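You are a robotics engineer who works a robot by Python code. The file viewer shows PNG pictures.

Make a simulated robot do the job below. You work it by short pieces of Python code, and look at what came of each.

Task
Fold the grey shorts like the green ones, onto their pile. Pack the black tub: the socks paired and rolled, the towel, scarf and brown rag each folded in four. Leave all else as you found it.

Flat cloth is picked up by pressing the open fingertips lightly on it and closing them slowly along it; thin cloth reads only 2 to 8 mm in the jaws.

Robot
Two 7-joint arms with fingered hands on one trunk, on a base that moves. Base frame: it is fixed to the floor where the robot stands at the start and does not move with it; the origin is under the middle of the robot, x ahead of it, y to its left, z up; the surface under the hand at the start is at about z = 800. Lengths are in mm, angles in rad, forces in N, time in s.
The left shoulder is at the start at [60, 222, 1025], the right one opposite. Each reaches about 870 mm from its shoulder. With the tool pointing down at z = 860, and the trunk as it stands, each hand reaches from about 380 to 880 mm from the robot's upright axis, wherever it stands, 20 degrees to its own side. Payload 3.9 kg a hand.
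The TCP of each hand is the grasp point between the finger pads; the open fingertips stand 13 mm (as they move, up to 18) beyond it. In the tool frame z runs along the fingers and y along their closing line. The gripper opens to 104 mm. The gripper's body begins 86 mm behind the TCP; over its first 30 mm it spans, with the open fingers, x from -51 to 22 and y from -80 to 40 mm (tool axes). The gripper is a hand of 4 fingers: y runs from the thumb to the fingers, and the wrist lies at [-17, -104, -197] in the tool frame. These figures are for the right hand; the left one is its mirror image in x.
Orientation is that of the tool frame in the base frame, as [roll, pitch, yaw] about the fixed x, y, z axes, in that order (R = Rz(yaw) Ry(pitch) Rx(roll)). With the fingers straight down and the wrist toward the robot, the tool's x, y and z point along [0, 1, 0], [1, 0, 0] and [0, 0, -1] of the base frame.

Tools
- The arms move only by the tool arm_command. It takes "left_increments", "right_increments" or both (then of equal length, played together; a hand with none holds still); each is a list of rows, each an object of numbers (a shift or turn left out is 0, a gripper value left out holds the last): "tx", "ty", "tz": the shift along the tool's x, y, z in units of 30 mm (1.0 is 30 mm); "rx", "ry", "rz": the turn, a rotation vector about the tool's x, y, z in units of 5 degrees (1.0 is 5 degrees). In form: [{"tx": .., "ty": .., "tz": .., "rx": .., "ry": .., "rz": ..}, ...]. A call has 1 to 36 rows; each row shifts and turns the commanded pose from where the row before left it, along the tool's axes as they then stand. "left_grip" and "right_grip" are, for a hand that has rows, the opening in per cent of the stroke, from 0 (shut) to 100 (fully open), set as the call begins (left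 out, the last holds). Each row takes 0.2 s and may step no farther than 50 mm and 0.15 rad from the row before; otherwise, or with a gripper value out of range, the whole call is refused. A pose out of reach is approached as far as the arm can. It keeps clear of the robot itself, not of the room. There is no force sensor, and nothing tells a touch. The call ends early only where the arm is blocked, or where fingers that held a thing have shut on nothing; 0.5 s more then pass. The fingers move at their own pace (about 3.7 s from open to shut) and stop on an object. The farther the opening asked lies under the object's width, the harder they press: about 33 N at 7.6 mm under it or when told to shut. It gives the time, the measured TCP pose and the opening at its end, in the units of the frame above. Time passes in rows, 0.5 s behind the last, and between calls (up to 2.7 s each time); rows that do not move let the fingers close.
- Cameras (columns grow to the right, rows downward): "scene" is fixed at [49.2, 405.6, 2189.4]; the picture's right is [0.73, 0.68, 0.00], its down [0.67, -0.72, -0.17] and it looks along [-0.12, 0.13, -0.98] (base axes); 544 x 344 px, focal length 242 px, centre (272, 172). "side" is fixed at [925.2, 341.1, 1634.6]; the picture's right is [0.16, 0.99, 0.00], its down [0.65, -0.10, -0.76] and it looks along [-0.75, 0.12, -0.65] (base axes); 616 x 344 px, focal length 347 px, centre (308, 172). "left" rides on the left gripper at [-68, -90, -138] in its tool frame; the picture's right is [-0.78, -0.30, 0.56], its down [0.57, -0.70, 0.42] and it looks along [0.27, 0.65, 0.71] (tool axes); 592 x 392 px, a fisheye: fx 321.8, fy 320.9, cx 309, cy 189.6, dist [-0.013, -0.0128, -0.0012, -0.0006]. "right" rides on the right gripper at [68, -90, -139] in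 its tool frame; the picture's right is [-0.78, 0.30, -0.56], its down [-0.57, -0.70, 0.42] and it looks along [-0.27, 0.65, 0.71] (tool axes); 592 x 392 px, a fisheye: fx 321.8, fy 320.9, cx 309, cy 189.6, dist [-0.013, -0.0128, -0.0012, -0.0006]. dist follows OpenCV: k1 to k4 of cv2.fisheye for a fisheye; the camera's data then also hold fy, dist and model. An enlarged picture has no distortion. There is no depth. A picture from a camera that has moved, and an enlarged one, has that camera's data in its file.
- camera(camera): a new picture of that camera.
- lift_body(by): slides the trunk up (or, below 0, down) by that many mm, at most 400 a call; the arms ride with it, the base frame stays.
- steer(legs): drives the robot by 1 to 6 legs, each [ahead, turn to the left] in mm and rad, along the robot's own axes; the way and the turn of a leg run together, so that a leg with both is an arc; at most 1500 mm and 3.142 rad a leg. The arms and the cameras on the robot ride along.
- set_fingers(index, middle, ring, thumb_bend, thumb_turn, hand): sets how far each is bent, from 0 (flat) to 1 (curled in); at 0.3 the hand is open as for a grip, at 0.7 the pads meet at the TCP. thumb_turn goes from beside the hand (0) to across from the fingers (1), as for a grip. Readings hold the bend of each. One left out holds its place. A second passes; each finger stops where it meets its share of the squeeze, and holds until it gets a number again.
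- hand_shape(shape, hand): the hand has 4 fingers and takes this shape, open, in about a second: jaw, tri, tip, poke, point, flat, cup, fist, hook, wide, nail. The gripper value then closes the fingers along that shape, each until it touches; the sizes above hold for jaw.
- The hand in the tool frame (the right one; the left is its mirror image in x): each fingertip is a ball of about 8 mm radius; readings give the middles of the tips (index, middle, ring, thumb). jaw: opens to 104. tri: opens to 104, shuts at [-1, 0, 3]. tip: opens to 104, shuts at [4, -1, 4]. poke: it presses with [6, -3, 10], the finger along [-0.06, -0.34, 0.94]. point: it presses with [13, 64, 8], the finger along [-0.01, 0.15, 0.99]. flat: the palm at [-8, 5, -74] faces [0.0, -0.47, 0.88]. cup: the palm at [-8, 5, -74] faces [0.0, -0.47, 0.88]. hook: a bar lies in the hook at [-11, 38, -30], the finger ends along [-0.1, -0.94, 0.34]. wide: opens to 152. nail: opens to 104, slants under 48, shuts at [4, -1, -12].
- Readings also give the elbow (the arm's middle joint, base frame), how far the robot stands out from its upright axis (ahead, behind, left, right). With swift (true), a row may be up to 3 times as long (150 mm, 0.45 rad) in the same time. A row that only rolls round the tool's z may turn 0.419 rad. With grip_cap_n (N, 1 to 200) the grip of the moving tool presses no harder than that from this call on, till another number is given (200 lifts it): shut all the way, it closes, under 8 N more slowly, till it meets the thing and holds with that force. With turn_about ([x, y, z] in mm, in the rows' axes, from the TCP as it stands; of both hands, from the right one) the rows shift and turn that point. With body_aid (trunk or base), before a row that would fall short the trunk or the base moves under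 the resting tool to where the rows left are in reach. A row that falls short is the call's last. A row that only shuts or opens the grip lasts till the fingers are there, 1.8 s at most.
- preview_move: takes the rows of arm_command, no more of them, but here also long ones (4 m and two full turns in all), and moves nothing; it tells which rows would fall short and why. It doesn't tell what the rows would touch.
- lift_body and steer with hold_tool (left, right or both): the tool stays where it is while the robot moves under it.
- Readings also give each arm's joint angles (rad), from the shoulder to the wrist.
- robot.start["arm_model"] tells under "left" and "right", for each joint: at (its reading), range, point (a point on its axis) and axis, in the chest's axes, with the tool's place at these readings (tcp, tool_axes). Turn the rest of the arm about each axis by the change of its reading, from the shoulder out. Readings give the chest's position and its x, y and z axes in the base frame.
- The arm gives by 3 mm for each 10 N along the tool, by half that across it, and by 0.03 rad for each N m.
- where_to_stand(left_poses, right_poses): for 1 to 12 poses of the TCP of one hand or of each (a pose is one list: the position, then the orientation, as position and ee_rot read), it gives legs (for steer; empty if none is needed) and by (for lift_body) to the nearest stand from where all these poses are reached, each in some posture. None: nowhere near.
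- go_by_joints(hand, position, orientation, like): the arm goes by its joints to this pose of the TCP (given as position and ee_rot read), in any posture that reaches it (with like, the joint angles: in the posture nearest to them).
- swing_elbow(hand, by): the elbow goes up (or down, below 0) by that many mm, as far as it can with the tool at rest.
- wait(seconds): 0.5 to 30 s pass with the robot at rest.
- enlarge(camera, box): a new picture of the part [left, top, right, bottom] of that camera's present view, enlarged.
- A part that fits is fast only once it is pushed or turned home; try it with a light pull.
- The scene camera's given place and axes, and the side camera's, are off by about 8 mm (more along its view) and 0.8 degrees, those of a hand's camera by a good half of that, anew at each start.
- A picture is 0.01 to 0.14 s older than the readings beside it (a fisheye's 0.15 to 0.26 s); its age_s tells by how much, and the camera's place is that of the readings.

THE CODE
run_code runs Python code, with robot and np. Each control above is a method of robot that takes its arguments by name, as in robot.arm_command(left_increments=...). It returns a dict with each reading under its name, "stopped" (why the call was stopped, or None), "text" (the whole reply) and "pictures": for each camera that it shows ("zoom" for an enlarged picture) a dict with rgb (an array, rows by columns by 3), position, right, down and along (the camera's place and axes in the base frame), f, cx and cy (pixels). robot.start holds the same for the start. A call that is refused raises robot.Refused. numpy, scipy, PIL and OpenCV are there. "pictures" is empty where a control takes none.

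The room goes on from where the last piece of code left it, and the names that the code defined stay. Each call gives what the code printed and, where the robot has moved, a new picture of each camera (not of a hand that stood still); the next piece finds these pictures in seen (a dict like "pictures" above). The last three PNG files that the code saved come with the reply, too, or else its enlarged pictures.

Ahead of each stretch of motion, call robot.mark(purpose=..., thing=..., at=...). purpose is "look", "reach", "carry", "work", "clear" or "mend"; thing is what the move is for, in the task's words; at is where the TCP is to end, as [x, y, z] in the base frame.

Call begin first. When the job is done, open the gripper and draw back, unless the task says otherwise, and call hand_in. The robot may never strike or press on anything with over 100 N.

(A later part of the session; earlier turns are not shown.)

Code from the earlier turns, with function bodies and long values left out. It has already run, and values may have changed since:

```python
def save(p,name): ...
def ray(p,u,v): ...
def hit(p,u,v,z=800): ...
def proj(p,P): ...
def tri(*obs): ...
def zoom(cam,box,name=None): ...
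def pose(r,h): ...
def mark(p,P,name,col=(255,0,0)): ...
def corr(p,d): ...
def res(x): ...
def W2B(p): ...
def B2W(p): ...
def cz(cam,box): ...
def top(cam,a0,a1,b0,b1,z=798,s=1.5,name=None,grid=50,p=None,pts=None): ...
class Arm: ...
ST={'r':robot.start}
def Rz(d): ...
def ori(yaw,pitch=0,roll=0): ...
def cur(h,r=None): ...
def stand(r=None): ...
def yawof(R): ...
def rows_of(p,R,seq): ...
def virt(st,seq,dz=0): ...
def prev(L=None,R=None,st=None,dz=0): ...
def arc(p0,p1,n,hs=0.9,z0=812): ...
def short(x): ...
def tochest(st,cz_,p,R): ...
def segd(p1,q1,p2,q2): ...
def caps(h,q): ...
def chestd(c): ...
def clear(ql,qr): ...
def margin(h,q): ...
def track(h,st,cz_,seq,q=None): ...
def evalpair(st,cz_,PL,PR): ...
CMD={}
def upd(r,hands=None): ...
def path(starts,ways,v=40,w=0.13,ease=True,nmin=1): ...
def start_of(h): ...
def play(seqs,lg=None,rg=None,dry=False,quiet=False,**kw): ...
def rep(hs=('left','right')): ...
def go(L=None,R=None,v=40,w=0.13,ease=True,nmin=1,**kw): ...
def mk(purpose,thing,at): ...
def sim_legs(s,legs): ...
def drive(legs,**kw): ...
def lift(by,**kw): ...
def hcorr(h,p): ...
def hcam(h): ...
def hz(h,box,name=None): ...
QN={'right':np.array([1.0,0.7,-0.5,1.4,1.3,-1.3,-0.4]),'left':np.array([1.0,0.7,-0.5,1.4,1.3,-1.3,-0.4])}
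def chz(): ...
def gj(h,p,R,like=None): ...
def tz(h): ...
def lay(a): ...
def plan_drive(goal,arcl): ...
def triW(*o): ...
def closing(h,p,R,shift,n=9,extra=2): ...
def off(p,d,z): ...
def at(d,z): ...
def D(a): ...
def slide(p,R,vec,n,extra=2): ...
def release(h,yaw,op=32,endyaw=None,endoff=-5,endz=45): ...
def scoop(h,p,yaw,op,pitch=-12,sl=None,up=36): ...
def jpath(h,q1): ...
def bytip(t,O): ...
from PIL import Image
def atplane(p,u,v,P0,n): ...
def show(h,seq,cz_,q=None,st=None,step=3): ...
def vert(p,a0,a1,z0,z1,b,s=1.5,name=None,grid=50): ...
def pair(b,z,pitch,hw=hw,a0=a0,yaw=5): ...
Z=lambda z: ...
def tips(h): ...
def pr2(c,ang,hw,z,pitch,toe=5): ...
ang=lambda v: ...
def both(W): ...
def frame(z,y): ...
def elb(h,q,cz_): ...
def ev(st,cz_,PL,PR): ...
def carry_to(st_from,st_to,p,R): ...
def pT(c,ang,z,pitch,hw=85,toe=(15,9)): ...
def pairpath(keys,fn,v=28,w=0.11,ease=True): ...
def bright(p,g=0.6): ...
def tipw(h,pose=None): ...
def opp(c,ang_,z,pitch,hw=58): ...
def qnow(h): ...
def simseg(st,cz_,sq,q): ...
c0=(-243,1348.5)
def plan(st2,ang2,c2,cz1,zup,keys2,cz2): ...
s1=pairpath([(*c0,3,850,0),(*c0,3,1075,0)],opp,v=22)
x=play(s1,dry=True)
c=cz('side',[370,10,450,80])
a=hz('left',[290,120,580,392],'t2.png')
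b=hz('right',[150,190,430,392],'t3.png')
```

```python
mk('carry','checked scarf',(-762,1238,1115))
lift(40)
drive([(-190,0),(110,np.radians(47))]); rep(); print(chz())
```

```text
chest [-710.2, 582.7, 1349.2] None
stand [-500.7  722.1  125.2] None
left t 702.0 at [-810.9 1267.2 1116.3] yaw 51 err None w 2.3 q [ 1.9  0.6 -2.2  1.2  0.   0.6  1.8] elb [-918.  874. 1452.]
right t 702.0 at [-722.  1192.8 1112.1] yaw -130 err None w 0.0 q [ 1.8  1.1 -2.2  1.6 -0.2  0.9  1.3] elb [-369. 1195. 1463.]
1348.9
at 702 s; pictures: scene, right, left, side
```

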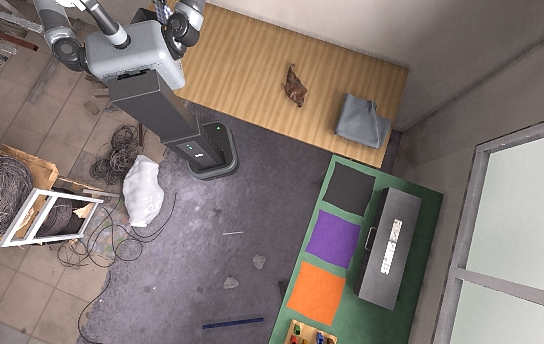

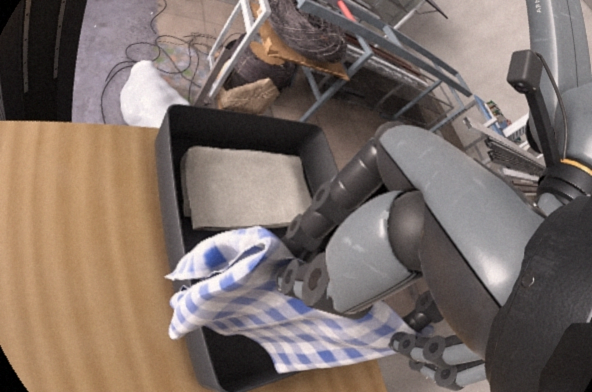

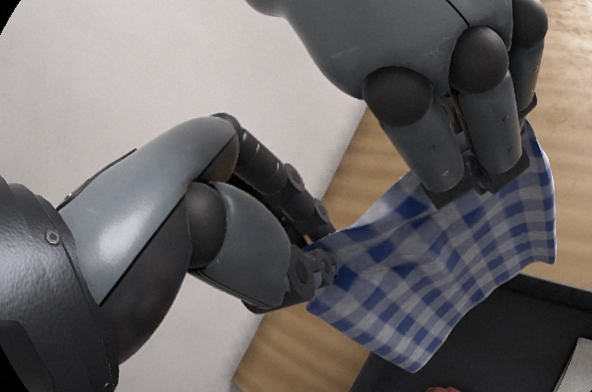

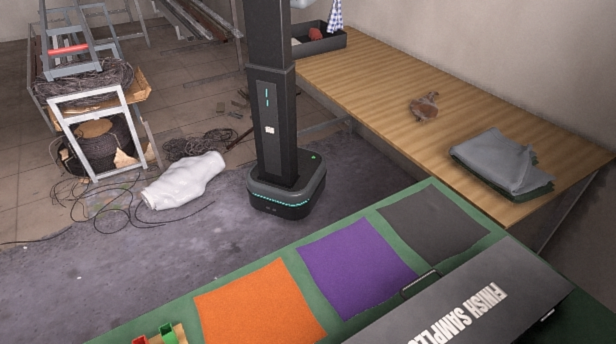

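```python
pr=hcam('right'); top('right',-1100,-680,840,1340,z=882,s=1.5,p=pr,name='t1.png'); top('right',-1100,-680,840,1340,z=819,s=1.5,p=pr,name='t2.png')
pl_,pr_=cur('left')[0],cur('right')[0]; cc=(pl_+pr_)/2; a1=np.degrees(np.arctan2(*(pl_-pr_)[[1,0]]))-90; print(cc,a1,np.linalg.norm(pl_-pr_))
K1=[(cc[0],cc[1],a1,cc[2],0),(-880,1050,14,1095,0),(-950,1012,2,1045,0),(-1012,1010,0,1025,0)]
K2=[(-1012,1010,0,1025,0),(-1012,1010,0,1003,0),(-970,1010,0,990,-2),(-900,1010,0,935,-6),(-822,1010,0,848,-10)]
s1=pairpath(K1,opp,v=28); s2=pairpath(K2,opp,v=22)
x=play({h:s1[h]+s2[h] for h in s1},dry=True); print(len(s1['left']),len(s2['left']))
q,t=simseg(stand(),chz(),{h:s1[h]+s2[h] for h in s1},(qnow('left'),qnow('right'))); print(t)
```

```text
[-766.5 1230.  1114.2] 50.06851107444061 115.98228312979515
31 rows: right hand would fall short: row 17 (row 17: the arm would meet the robot's body; short by 9.0 mm and 0.0 rad; another posture of the arm reaches the last pose; with body_aid the robot looks for a place from which the rows are in reach)
17 14
e 0 m 0.46 0.32 clr 9 qL [ 0.9  0.6 -1.4  1.1 -1.3  1.1  1.4] qR [ 0.2  0.4 -1.3  1.7 -0.1 -0.6  0.6]
at 704 s; pictures: scene, side, t1.png, t2.png
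```

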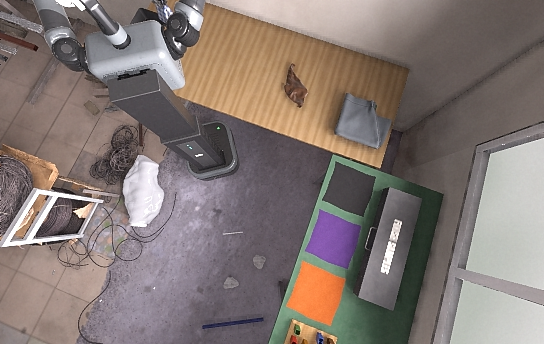

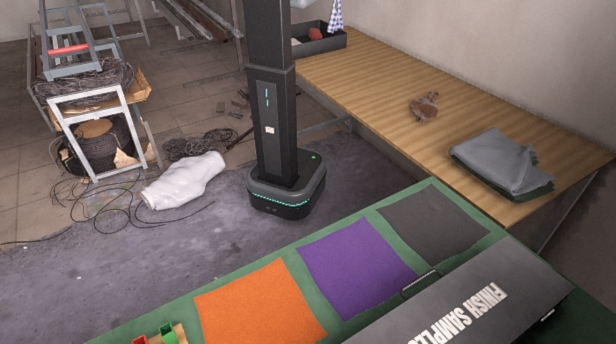

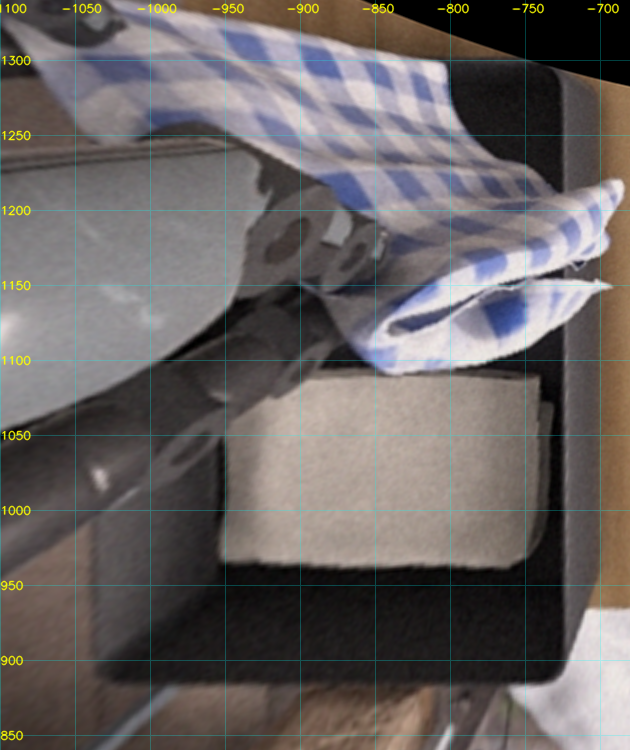

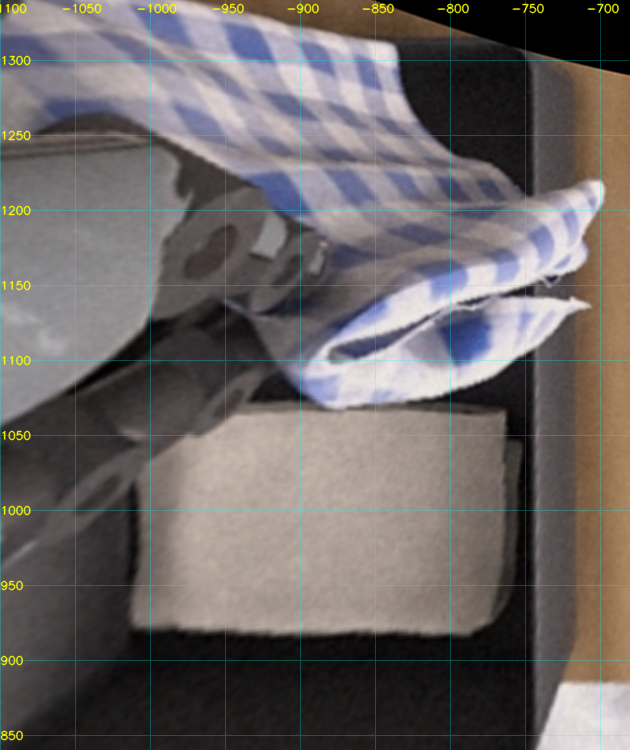

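```python
def virt_prev(st2,sq,dz=0):
    st=stand(); v={h:[(carry_to(st,st2,p,R)[0]-[0,0,dz],carry_to(st,st2,p,R)[1]) for p,R in sq[h]] for h in sq}
    return play(v,dry=True)
def mkpath(st2):
    p,_=carry_to(st2,stand(),[cc[0],cc[1],0],np.eye(3)); a2=a1+st2[2]-stand()[2]
    K1=[(p[0],p[1],a2,cc[2],0),(-900,1050,14,1090,0),(-955,1012,2,1045,0),(-1006,1010,0,1025,0)]
    K2=[(-1006,1010,0,1025,0),(-1006,1010,0,1003,0),(-964,1010,0,990,-2),(-894,1010,0,935,-6),(-816,1010,0,848,-10)]
    return pairpath(K1,opp,v=28),pairpath(K2,opp,v=22)
for lg_ in ([(0,np.radians(6))],[(0,np.radians(10))],[(0,np.radians(14))]):
    st2=sim_legs(stand(),lg_); s1,s2=mkpath(st2); print(st2.round())
    x=virt_prev(st2,{h:s1[h]+s2[h] for h in s1})
```

```text
[-501.  722.  131.]
29 rows: every row is in reach
[-501.  722.  135.]
28 rows: every row is in reach
[-501.  722.  139.]
29 rows: left hand would fall short: row 15 (row 15: the arm is stretched; short by 5.0 mm and 0.0 rad; another posture of the arm reaches the last pose; with body_aid the robot looks for a place from which the rows are in reach)
at 704 s; pictures: scene, side
```

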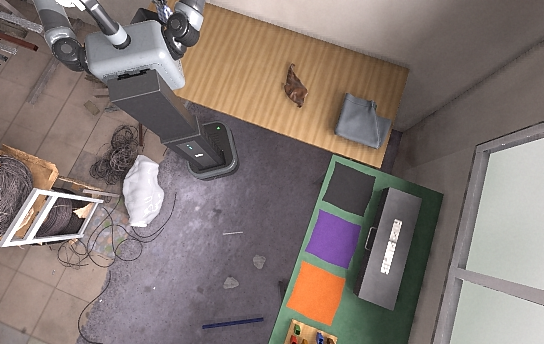

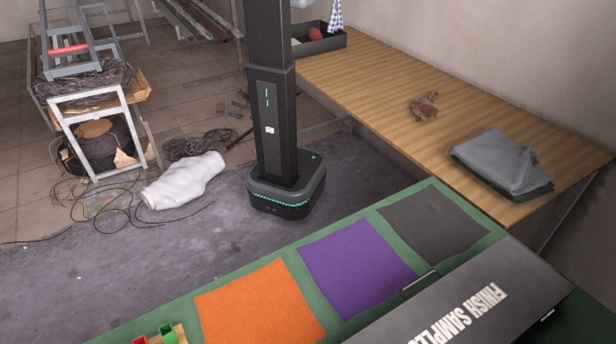

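```python
mk('carry','checked scarf',(-1006,1010,1025))
drive([(0,np.radians(7.5))])
pl_,pr_=cur('left')[0],cur('right')[0]; cc=(pl_+pr_)/2; a1=np.degrees(np.arctan2(*(pl_-pr_)[[1,0]]))-90
s1,s2=mkpath(stand())
x=play({h:s1[h]+s2[h] for h in s1},dry=True)
if x.get('every row is in reach') is not None:
    r=play(s1)
a=hz('left',[200,60,592,392],'t1.png'); b=hz('right',[60,100,430,392],'t2.png')
```

```text
stand [-502.5  720.8  133. ] None
28 rows: every row is in reach
left t 709.8 at [-1006.2  1066.1  1026.8] yaw 0 err [-0.2 -1.9 -0.2] w 2.3 q [ 1.5  0.6 -2.2  0.7 -0.2  1.5  0.8] elb [-961.  801. 1344.]
right t 709.8 at [-1005.7   954.8  1023.4] yaw 180 err [0.3 2.8 0.4] w 0.0 q [ 2.   0.1 -2.3  1.5  0.5 -0.3  2.1] elb [-652. 1060. 1454.]
at 711 s; pictures: scene, right, left, side, t1.png, t2.png
```

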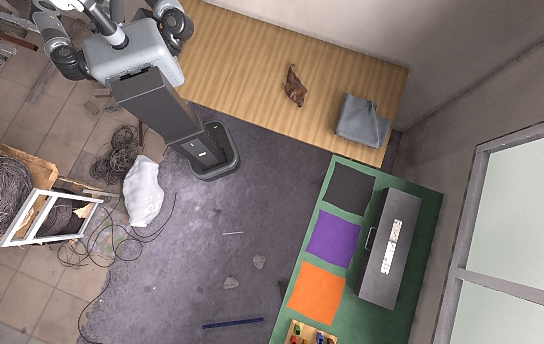

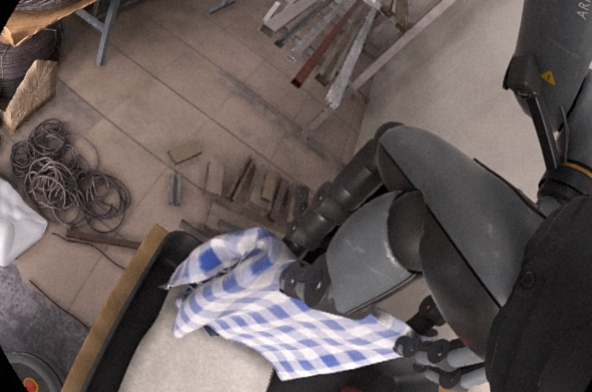

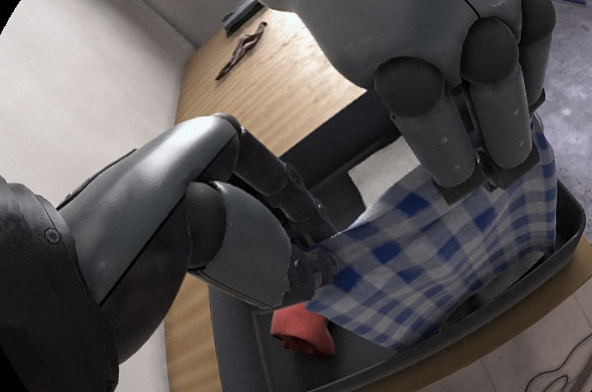

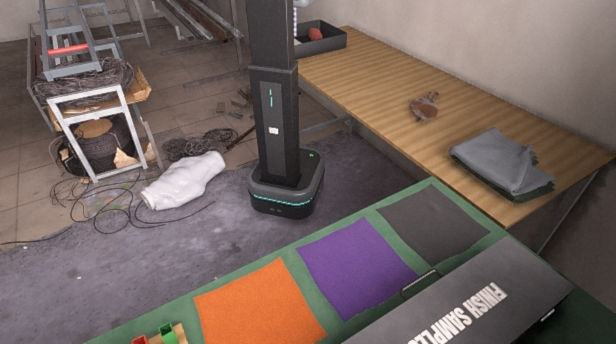

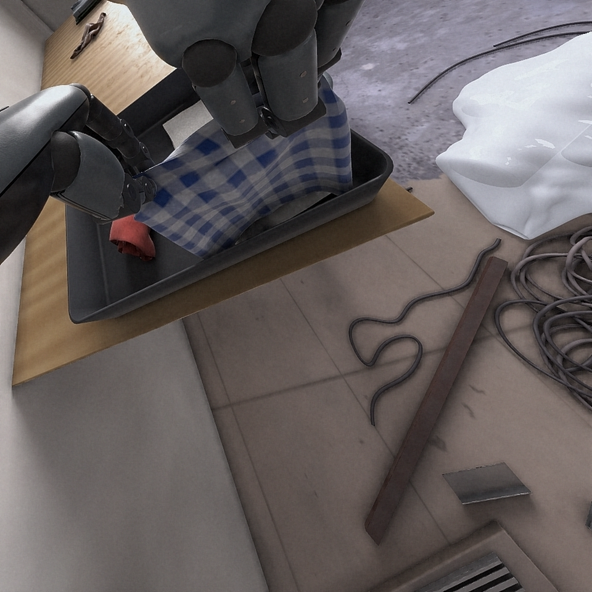

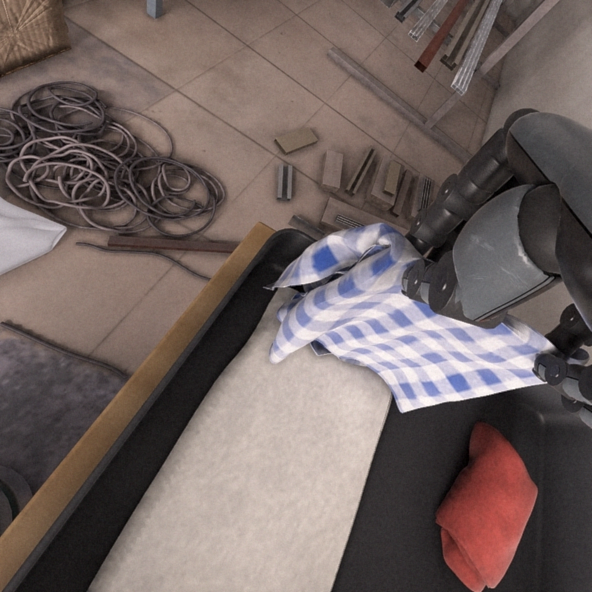

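```python
for u,v,z in [(274,360,850),(312,342,840),(320,355,838),(350,362,838),(380,378,840),(402,411,840),(268,287,838)]:
    print((u,v),B2W(hit(b,u,v,z)).round())
top('right',-1100,-700,860,1280,z=838,s=1.8,p=hcam('right'),name='t1.png');
```

```text
(274, 360) [-959.  939.  850.]
(312, 342) [-985.  962.  840.]
(320, 355) [-979.  974.  838.]
(350, 362) [-985. 1002.  838.]
(380, 378) [-984. 1035.  840.]
(402, 411) [-968. 1066.  840.]
(268, 287) [-1008.   905.   838.]
at 711 s; pictures: t1.png
```

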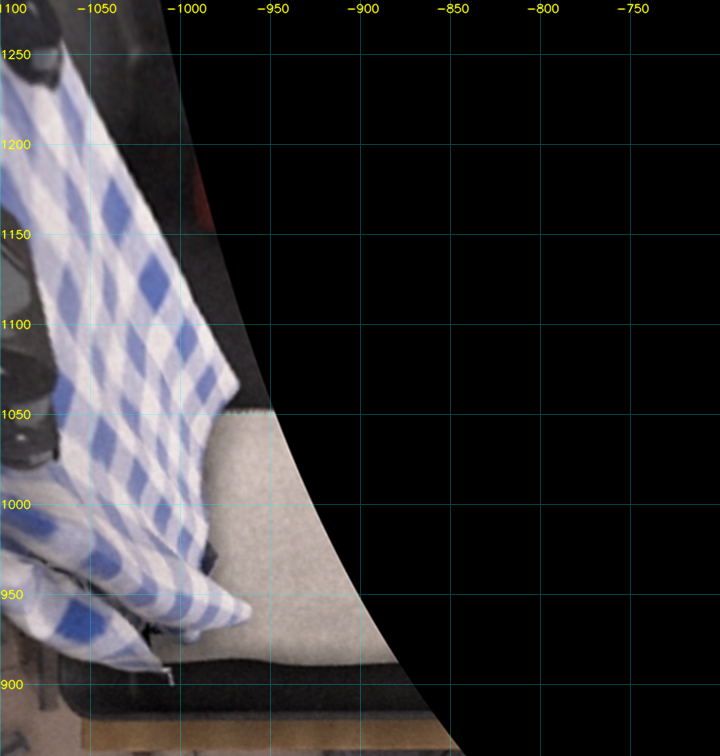

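```python
mk('carry','checked scarf',(-812,1010,848))
K2=[(-1006,1010,0,1025,0),(-1004,1010,0,1003,0),(-955,1010,0,997,-2),(-890,1010,0,946,-6),(-812,1010,0,848,-10)]
s2=pairpath(K2,lambda c,a_,z,p:opp(c,a_,z,p,hw=60),v=18)
x=play(s2,dry=True)
if x.get('every row is in reach') is not None:
    r=play(s2)
a=hz('left',[200,60,592,392],'t1.png'); b=hz('right',[60,20,430,392],'t2.png')
```

```text
17 rows: every row is in reach
left t 715.2 at [-812.5 1067.7  849.6] yaw -0 err [-0.5 -2.3 -0.4] w 2.3 q [ 1.4  0.4 -2.2  1.  -0.3  0.8  1. ] elb [-921.  836. 1295.]
right t 715.2 at [-811.6  952.1  846.4] yaw 180 err [0.4 2.1 0.4] w 0.0 q [ 1.2  0.5 -2.2  1.7 -0.5 -0.8  2.2] elb [-523. 1174. 1254.]
at 715 s; pictures: scene, right, left, side, t1.png, t2.png
```

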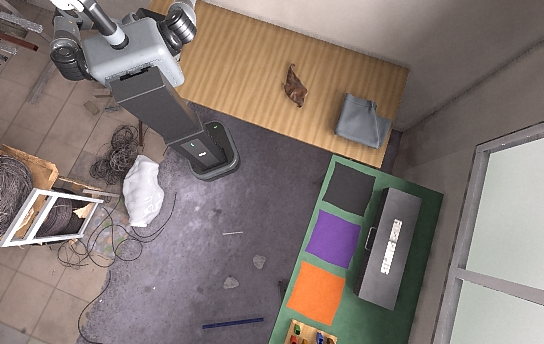

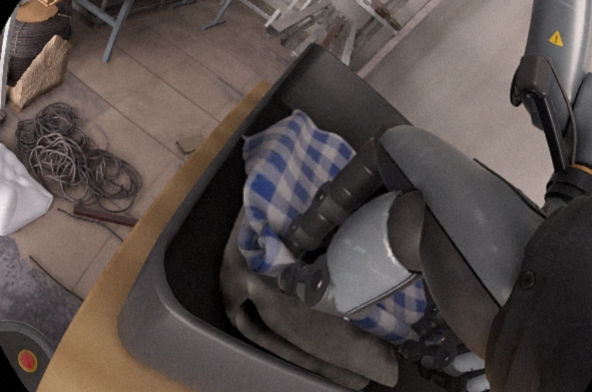

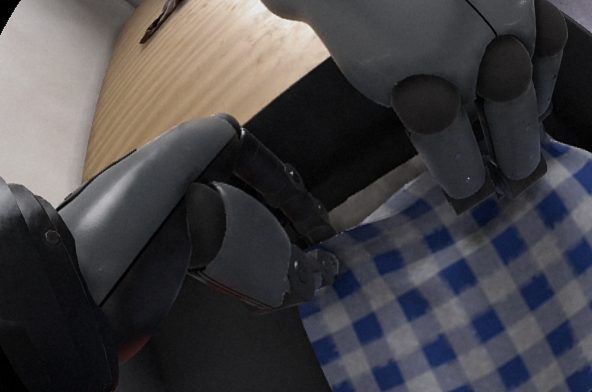

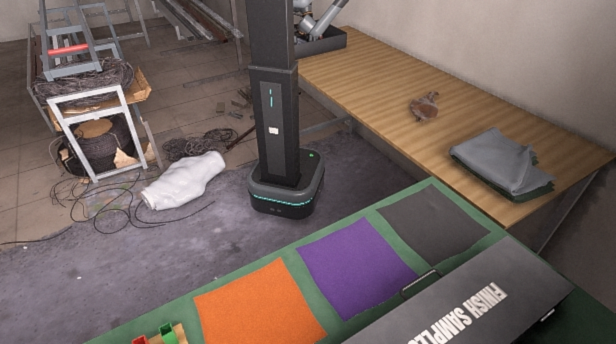

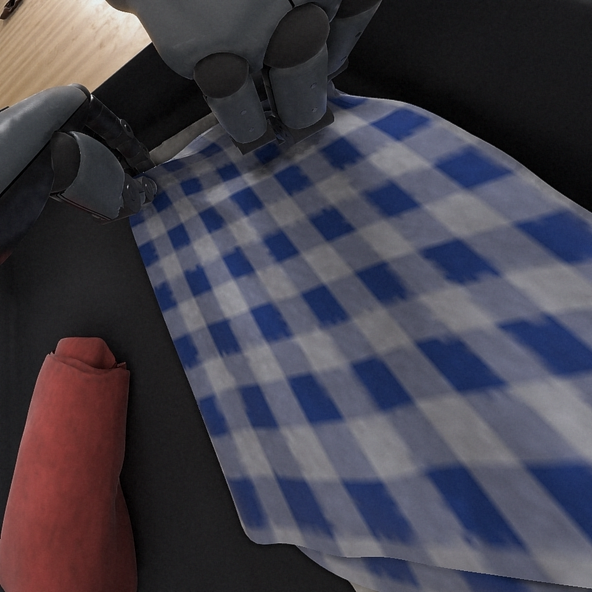

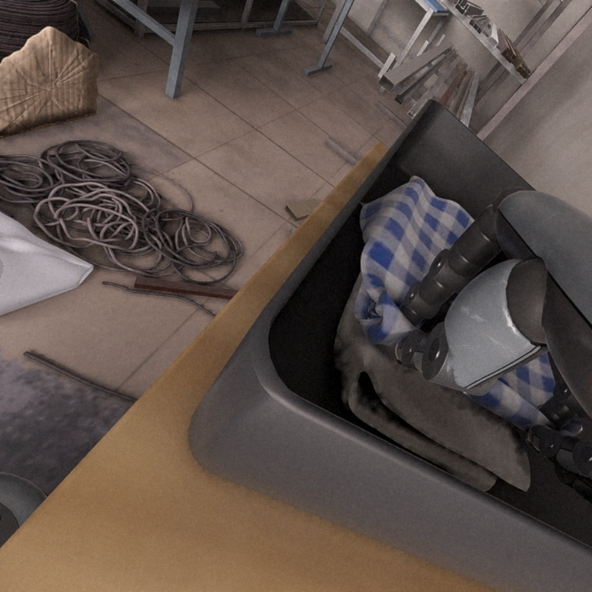

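```python
top('left',-1080,-700,860,1280,z=826,s=1.8,p=hcam('left'),name='t1.png');
top('right',-1080,-700,860,1280,z=826,s=1.8,p=hcam('right'),name='t2.png');
a=hz('left',[350,200,592,392],'t3.png')
```

```text
at 715 s; pictures: t1.png, t2.png, t3.png
```

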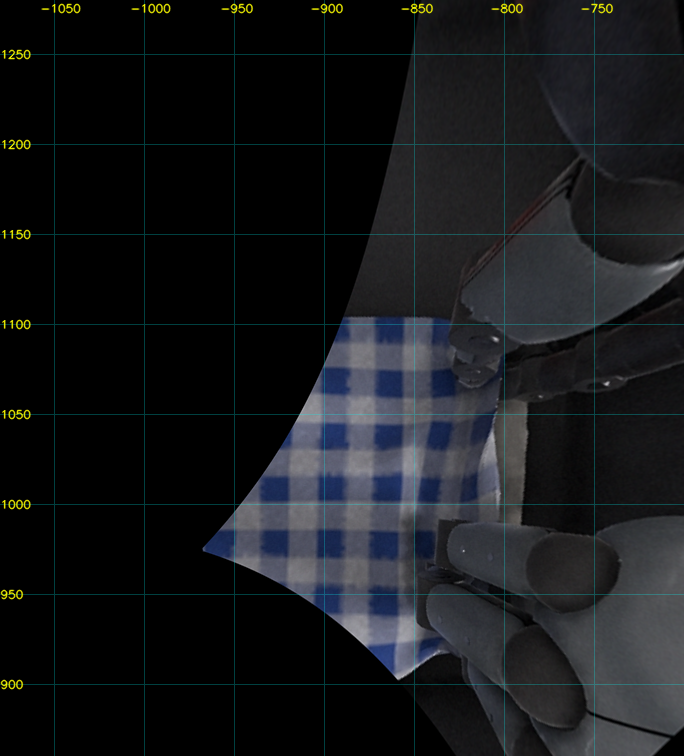

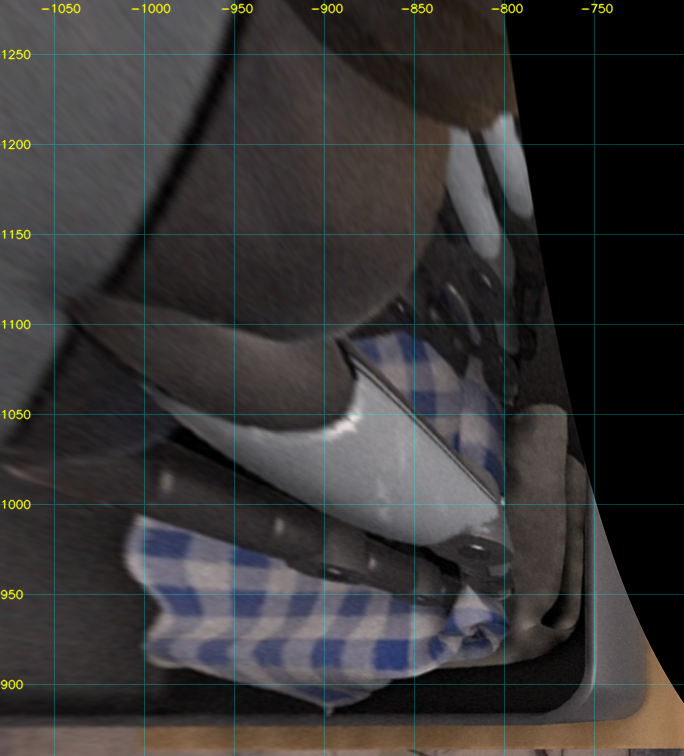

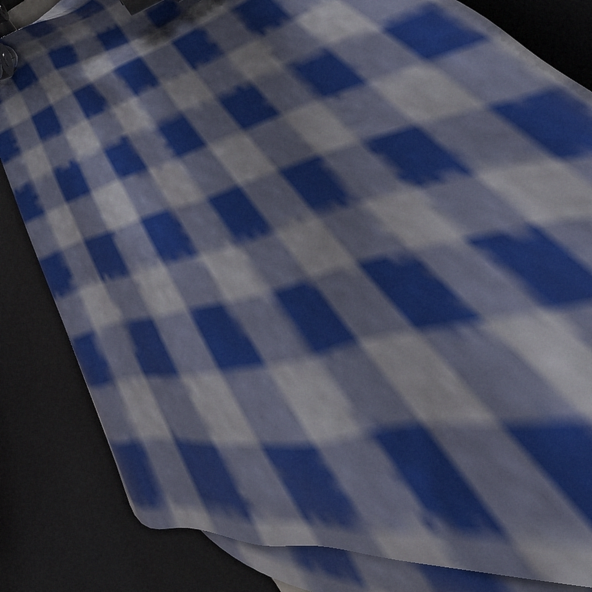

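```python
mk('clear','checked scarf',(-812,1010,975))
L0,R0=CMD['left'],CMD['right']
r=play({'left':[L0]*5,'right':[R0]*5},lg=30,rg=30,grip_cap_n=14)
s3=pairpath([(-812,1010,0,848,-10),(-810,1010,0,890,-8),(-812,1010,0,975,0)],lambda c,a_,z,p:opp(c,a_,z,p,hw=60+ (z-848)*0.05),v=22)
x=play(s3,dry=True)
if x.get('every row is in reach') is not None:
    r=play(s3)
a=hz('left',[250,100,592,392],'t1.png'); b=hz('right',[60,100,430,392],'t2.png')
```

```text
left t 717.1 at [-811.8 1070.4  850.2] yaw -0 err [0.2 0.4 0.2] w 32.4 q [ 1.4  0.3 -2.2  1.  -0.3  0.8  1. ] elb [-921.  837. 1295.]
right t 717.1 at [-811.4  950.6  846.3] yaw 180 err [0.6 0.6 0.3] w 30.4 q [ 1.2  0.5 -2.2  1.7 -0.5 -0.8  2.2] elb [-524. 1174. 1253.]
7 rows: every row is in reach
left t 719.0 at [-811.4 1076.4  977.2] yaw -0 err [0.6 0.  0.2] w 32.4 q [ 1.6  0.6 -2.1  1.3 -0.3  1.   1.1] elb [-956.  809. 1364.]
right t 719.0 at [-811.3  943.9  973.2] yaw -180 err [0.7 0.3 0.2] w 30.4 q [ 1.6  0.6 -2.2  2.2  0.1 -0.8  2. ] elb [-549. 1184. 1387.]
at 719 s; pictures: scene, right, left, side, t1.png, t2.png
```

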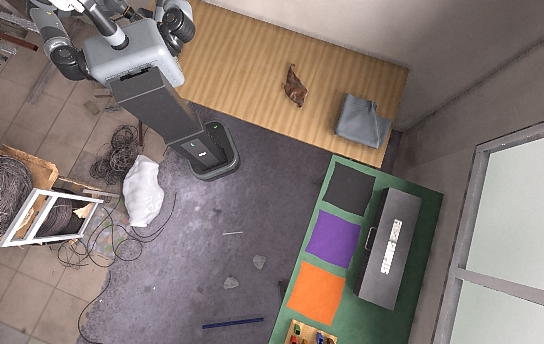

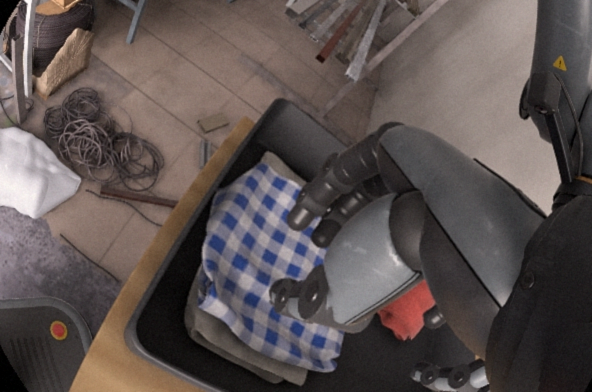

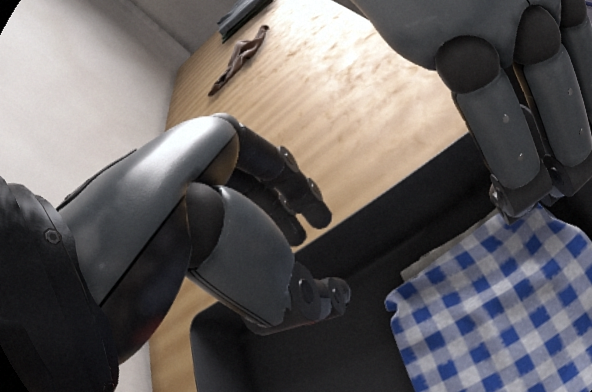

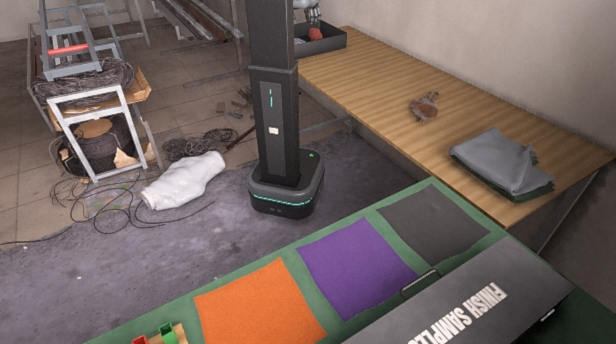

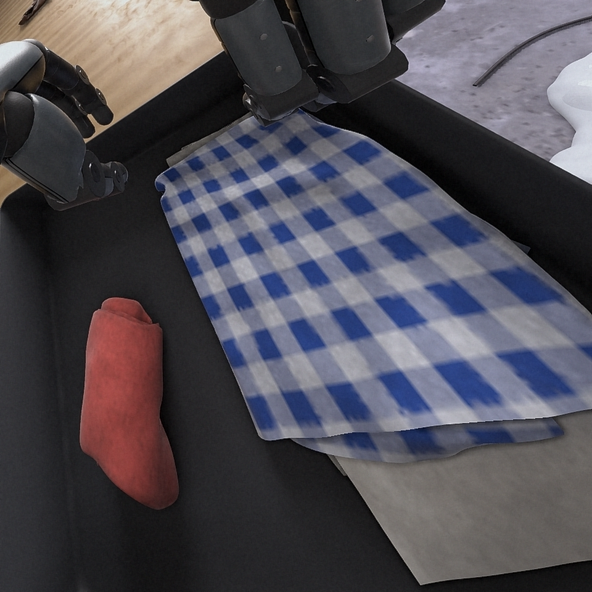

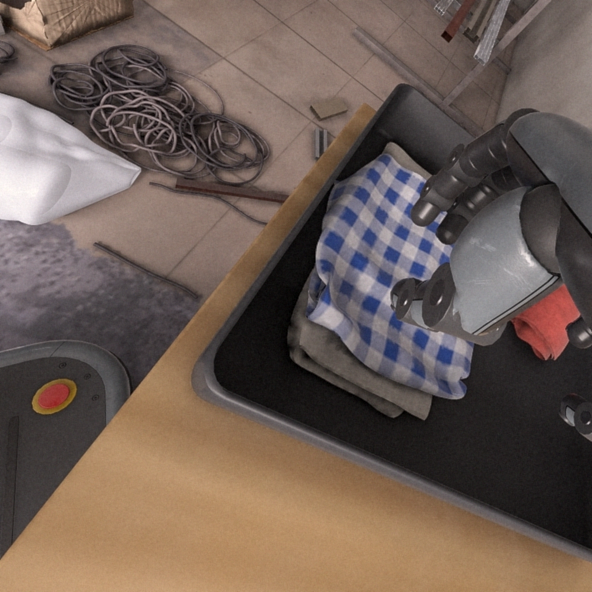

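```python
c1=cz('side',[400,82,448,130]); c2=cz('scene',[275,58,315,112])
Image.fromarray(c1['rgb']).resize((1232,688),Image.LANCZOS).save('t1.png'); Image.fromarray(c2['rgb']).resize((1088,688),Image.LANCZOS).save('t2.png')
top('scene',-100,220,1000,1380,z=805,s=2.4,name='t3.png');
```

```text
at 719 s; pictures: t1.png, t2.png, t3.png
```

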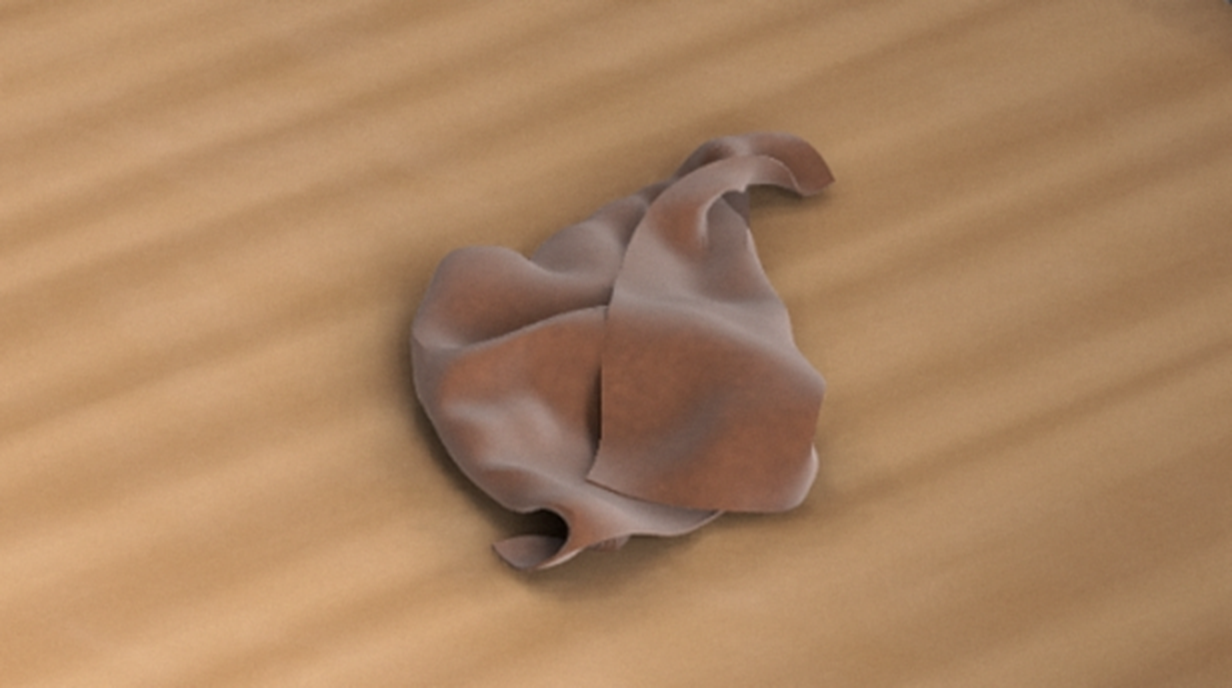

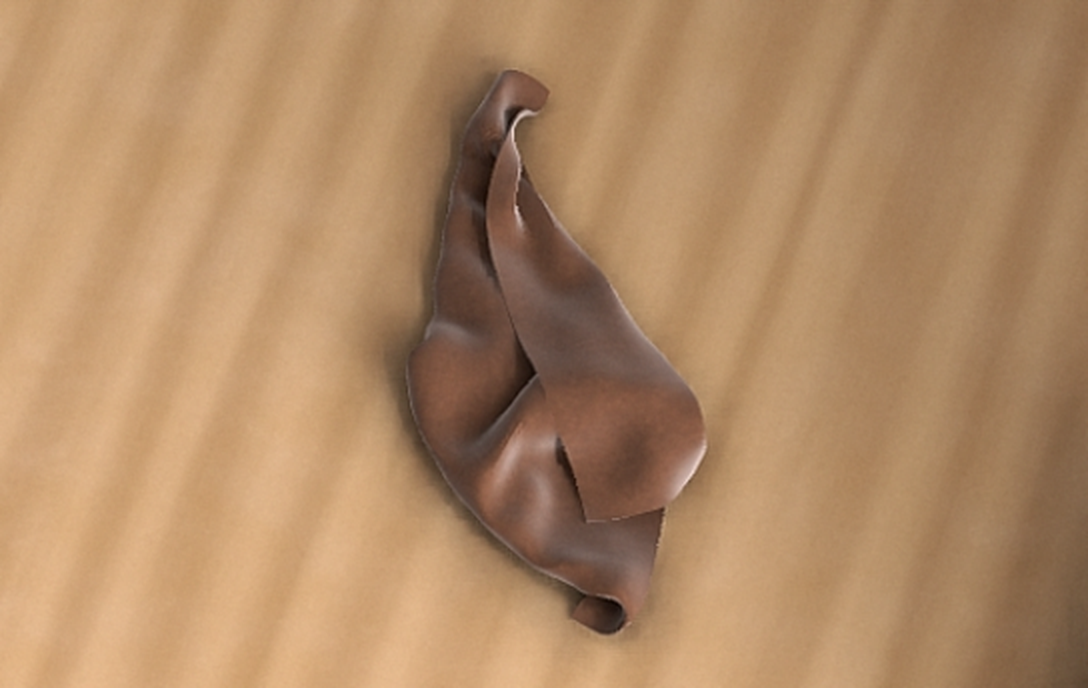

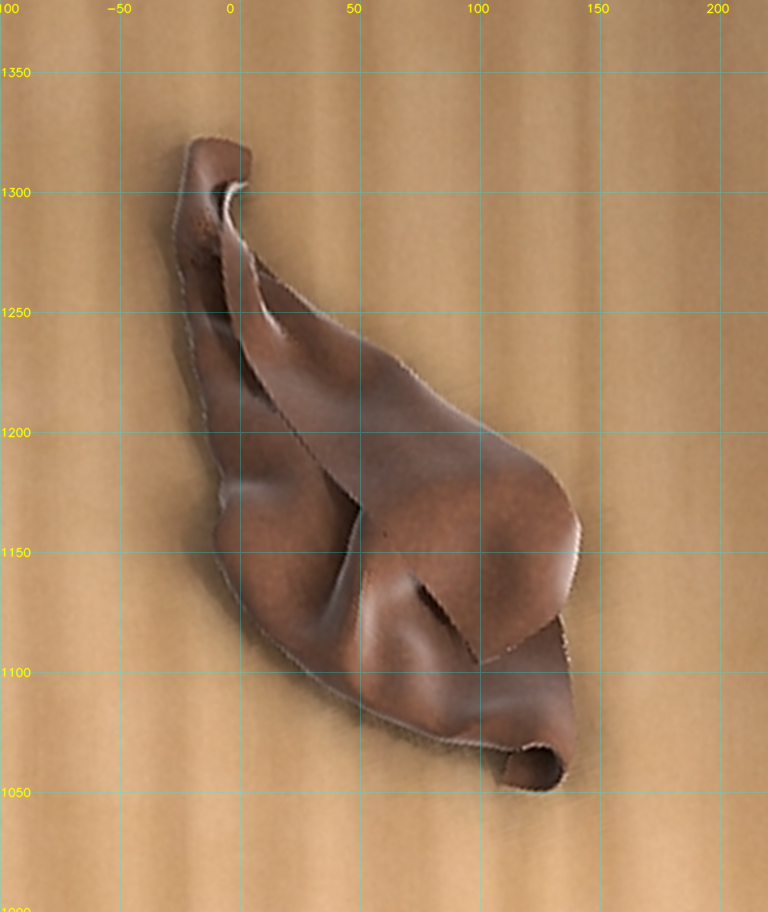

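```python
for nm,(u1,v1),(u2,v2) in [('B',(588,480),(587,521)),('A',(834,180),(549,93)),('C',(493,546),(572,614)),('edge/ridge',(607,307),(538,376)),('BC cross',(722,512),(665,508)),('pinch mark',(745,188),(515,135))]:
    print(nm,triW((c1,u1/2,v1/2),(c2,u2/2,v2/2)))
```

```text
B (array([ 100.6, 1105.7,  800.8]), [0.2, 0.2])
A (array([   4.8, 1318.5,  801.3]), [0.1, 0.1])
C (array([ 109.5, 1058.2,  797.2]), [0.4, 0.4])
edge/ridge (array([  54. , 1155.3,  824.9]), [0.9, 0.9])
BC cross (array([ 134.7, 1127.2,  800.2]), [1.4, 1.4])
pinch mark (array([  -4. , 1287. ,  803.6]), [2.0, 2.0])
at 719 s; pictures: none, as the robot has not moved
```

```python
print(ST['r']['stands out'], stand(), QN)
top('scene',-1100,300,100,1100,z=150,s=0.8,name='t1.png',grid=100,pts=[stand()]);
```

```text
[610.0, 240.0, 350.0, 350.0] [-502.5  720.8  133.1] {'right': array([ 1. ,  0.7, -0.5,  1.4,  1.3, -1.3, -0.4]), 'left': array([ 1. ,  0.7, -0.5,  1.4,  1.3, -1.3, -0.4])}
at 719 s; pictures: t1.png
```

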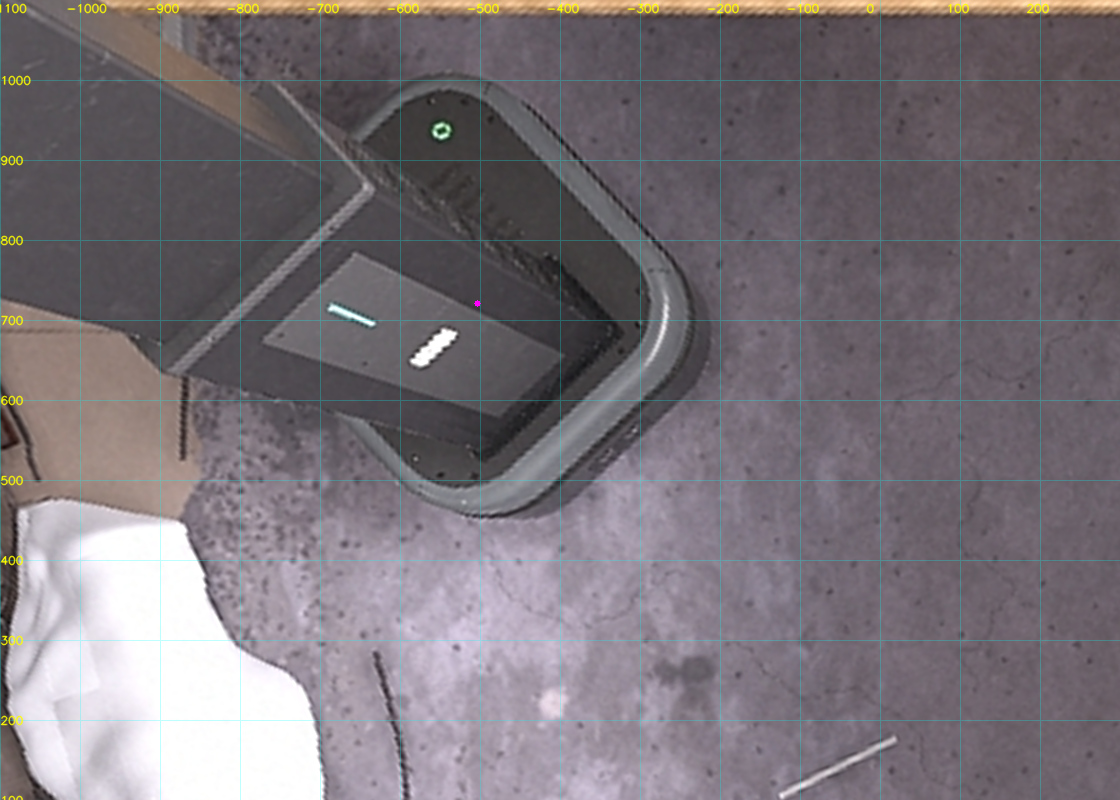

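```python
def RL(st,x,y,z): 
    return Rz(st[2])@np.array([x,y,0.])+[st[0],st[1],z]
for lg_ in ([(-150,np.radians(-80)),(250,np.radians(9))],[(-150,np.radians(-85)),(270,np.radians(14))],[(-130,np.radians(-90)),(270,np.radians(22))]):
    S2=sim_legs(stand(),lg_); h_=S2[2]; print(S2.round())
    for cz_ in (1349,1300):
        t=track('right',S2,cz_,[(np.array([-8,1308,930.]),ori(150,1)),(np.array([-8,1308,810.]),ori(150,1))])
        print(' A',cz_,[(x[0].round(1),round(x[1]),round(margin('right',x[0]),2)) for x in t])
    print(' air',ev(S2,1349,(RL(S2,500,-20,930),ori(h_,0,-72)),(RL(S2,500,-90,1200),ori(h_+20,0))))
    print(' spread',ev(S2,1349,(RL(S2,500,130,1130),ori(h_-5,0)),(RL(S2,500,-130,1130),ori(h_+5,0))))
```

```text
[-361.  794.   62.]
 A 1349 [(array([ 0.8,  0.5, -0.7,  1.1,  1.4, -1.2, -1.1]), 0, np.float64(0.83)), (array([ 0.9,  0.2, -0.8,  0.6,  1.6, -1. , -1.5]), 13, np.float64(0.53))]
 A 1300 [(array([ 0.8,  0.5, -0.7,  1.3,  1.5, -1.2, -1. ]), 0, np.float64(0.78)), (array([ 0.8,  0.3, -0.8,  0.8,  1.5, -1.1, -1.3]), 0, np.float64(0.73))]
 air [-361.2  793.7   62.1] 1349 e 0 0 clr 149 m 0.78 0.12 elb 1074 1277 qL [-0.   0.4 -0.5  1.7  1.3 -0.4  0.3] qR [ 0.8  1.1 -0.7  2.4  0.9 -1.5  1. ]
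 spread [-361.2  793.7   62.1] 1349 e 0 0 clr 80 m 0.13 0.13 elb 1220 1220 qL [ 0.5  1.  -0.7  2.4  0.6 -1.5  1.1] qR [ 0.5  1.  -0.7  2.4  0.6 -1.5  1.1]
[-347.  805.   62.]
 A 1349 [(array([ 0.8,  0.5, -0.8,  1.3,  1.4, -1.2, -1. ]), 0, np.float64(0.84)), (array([ 0.8,  0.2, -0.8,  0.6,  1.5, -1. , -1.4]), 0, np.float64(0.59))]
 A 1300 [(array([ 0.8,  0.6, -0.7,  1.4,  1.4, -1.2, -0.9]), 0, np.float64(0.79)), (array([ 0.8,  0.4, -0.8,  1. ,  1.4, -1.1, -1.2]), 0, np.float64(0.79))]
 air [-346.9  805.    62.1] 1349 e 0 0 clr 149 m 0.78 0.12 elb 1074 1277 qL [-0.   0.4 -0.5  1.7  1.3 -0.4  0.3] qR [ 0.8  1.1 -0.7  2.4  0.9 -1.5  1. ]
 spread [-346.9  805.    62.1] 1349 e 0 0 clr 80 m 0.13 0.13 elb 1220 1220 qL [ 0.5  1.  -0.7  2.4  0.6 -1.5  1.1] qR [ 0.5  1.  -0.7  2.4  0.6 -1.5  1.1]
[-349.  821.   65.]
 A 1349 [(array([ 0.7,  0.6, -0.7,  1.4,  1.4, -1.2, -1. ]), 0, np.float64(0.85)), (array([ 0.7,  0.4, -0.8,  0.9,  1.4, -1. , -1.3]), 0, np.float64(0.79))]
 A 1300 [(array([ 0.7,  0.7, -0.7,  1.5,  1.4, -1.2, -0.9]), 0, np.float64(0.8)), (array([ 0.7,  0.5, -0.8,  1.2,  1.4, -1.1, -1.1]), 0, np.float64(0.92))]
 air [-349.   821.1   65.1] 1349 e 0 0 clr 149 m 0.78 0.12 elb 1074 1277 qL [-0.   0.4 -0.5  1.7  1.3 -0.4  0.3] qR [ 0.8  1.1 -0.7  2.4  0.9 -1.5  1. ]
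 spread [-349.   821.1   65.1] 1349 e 0 0 clr 80 m 0.13 0.13 elb 1220 1220 qL [ 0.5  1.  -0.7  2.4  0.6 -1.5  1.1] qR [ 0.5  1.  -0.7  2.4  0.6 -1.5  1.1]
at 719 s; pictures: none, as the robot has not moved
```

```python
mk('reach','brown rag',(-8,1308,930))
drive([(-150,np.radians(-85)),(270,np.radians(14))]); rep(); print(chz())
S2=stand(); h_=S2[2]
PLr=(RL(S2,520,250,975),ori(h_,0,-65)); PRa=(np.array([-10,1304,925.]),ori(150,1))
(ql1,e1),=track('left',S2,chz(),[PLr]); (qr1,e2),=track('right',S2,chz(),[PRa]); print(ql1.round(2),e1,qr1.round(2),e2)
print(jpath('left',ql1)); print(jpath('right',qr1))
ql0,qr0=qnow('left'),qnow('right')
print('left first',[round(clear(ql0+(ql1-ql0)*t,qr0)) for t in np.linspace(0,1,9)],[round(clear(ql1,qr0+(qr1-qr0)*t)) for t in np.linspace(0,1,9)])
print('right first',[round(clear(ql0,qr0+(qr1-qr0)*t)) for t in np.linspace(0,1,9)],[round(clear(ql0+(ql1-ql0)*t,qr1)) for t in np.linspace(0,1,9)])
```

```text
stand [-343.5  803.7   61.1] None
left t 725.2 at [-102.  1209.8  977. ] yaw -72 err None w 32.4 q [ 1.6  0.6 -2.1  1.3 -0.3  1.   1.1] elb [-401. 1262. 1363.]
right t 725.2 at [-227.5 1167.4  972.9] yaw 108 err None w 30.4 q [ 1.6  0.6 -2.2  2.2  0.1 -0.8  2. ] elb [  83.  995. 1386.]
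1347.9
[-0.1  0.6  0.1  1.7  1.7 -1.   0. ] 7.36235090332042e-05 [ 0.8  0.5 -0.8  1.2  1.4 -1.1 -1. ] 8.4871234493021e-05
[[-103. 1211.  976. -402. 1265. 1363.]
 [  31. 1169. 1036. -424. 1262. 1293.]
 [  82. 1243. 1088. -456. 1245. 1229.]
 [  42. 1349. 1071. -497. 1214. 1176.]
 [ -57. 1408. 1013. -544. 1171. 1135.]
 [-178. 1411.  971. -594. 1116. 1111.]
 [-311. 1380.  975. -644. 1052. 1106.]]
[[-229. 1169.  972.   82.  996. 1385.]
 [-218. 1244.  986.   83.  994. 1347.]
 [-186. 1299.  999.   83.  988. 1310.]
 [-140. 1330. 1000.   82.  977. 1274.]
 [ -90. 1338.  986.   80.  962. 1240.]
 [ -45. 1327.  959.   76.  942. 1208.]
 [ -10. 1304.  925.   71.  917. 1179.]]
left first [25, 21, 40, 66, 75, 90, 106, 137, 136] [136, 87, 61, 64, 88, 120, 154, 188, 188]
right first [25, 2, -42, -66, -75, -91, -45, 0, 30] [30, -27, -45, -92, -37, 1, 63, 136, 188]
at 725 s; pictures: scene, right, left, side
```

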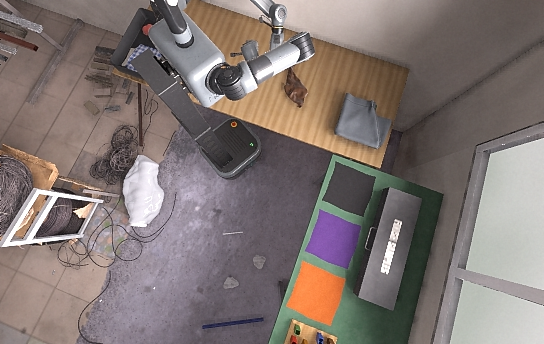

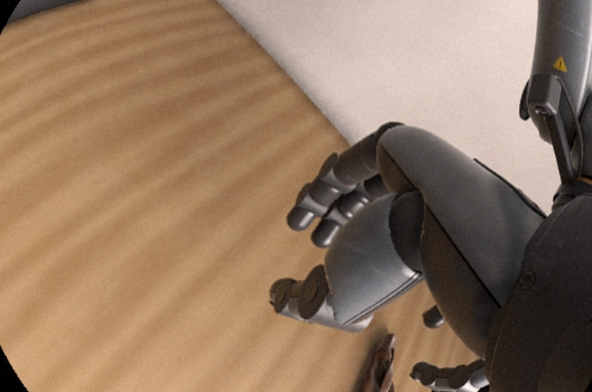

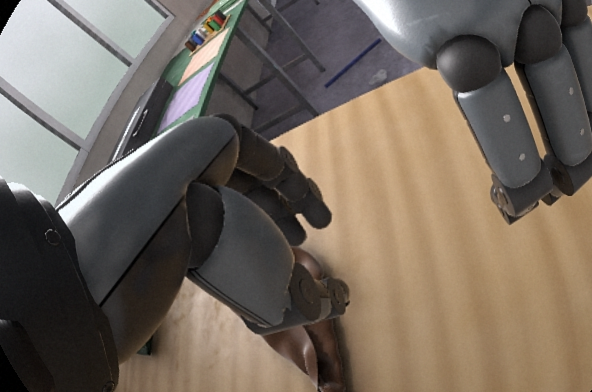

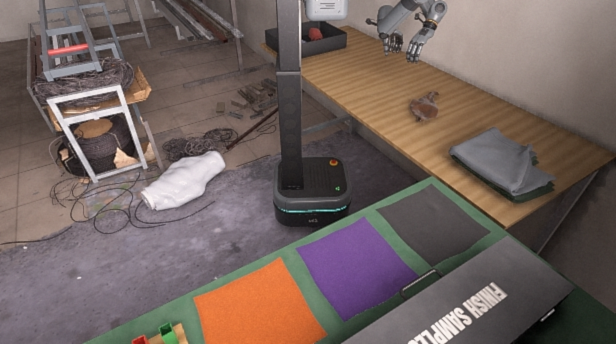

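```python
mk('reach','brown rag',PLr[0])
try:
    gj('left',*PLr,like=ql1)
    mk('reach','brown rag',PRa[0])
    gj('right',*PRa,like=qr1)
except robot.Refused as e: print('refused',e)
```

```text
None
left t 729.1 at [-310.7 1379.5  974.8] yaw 61 err None w 32.4 q [-0.1  0.6  0.1  1.7  1.7 -1.   0. ] elb [-640. 1050. 1104.]
None
right t 732.7 at [  -9.6 1303.3  924.6] yaw 150 err None w 30.4 q [ 0.8  0.5 -0.8  1.2  1.4 -1.1 -1. ] elb [  73.  916. 1180.]
at 733 s; pictures: scene, right, left, side
```

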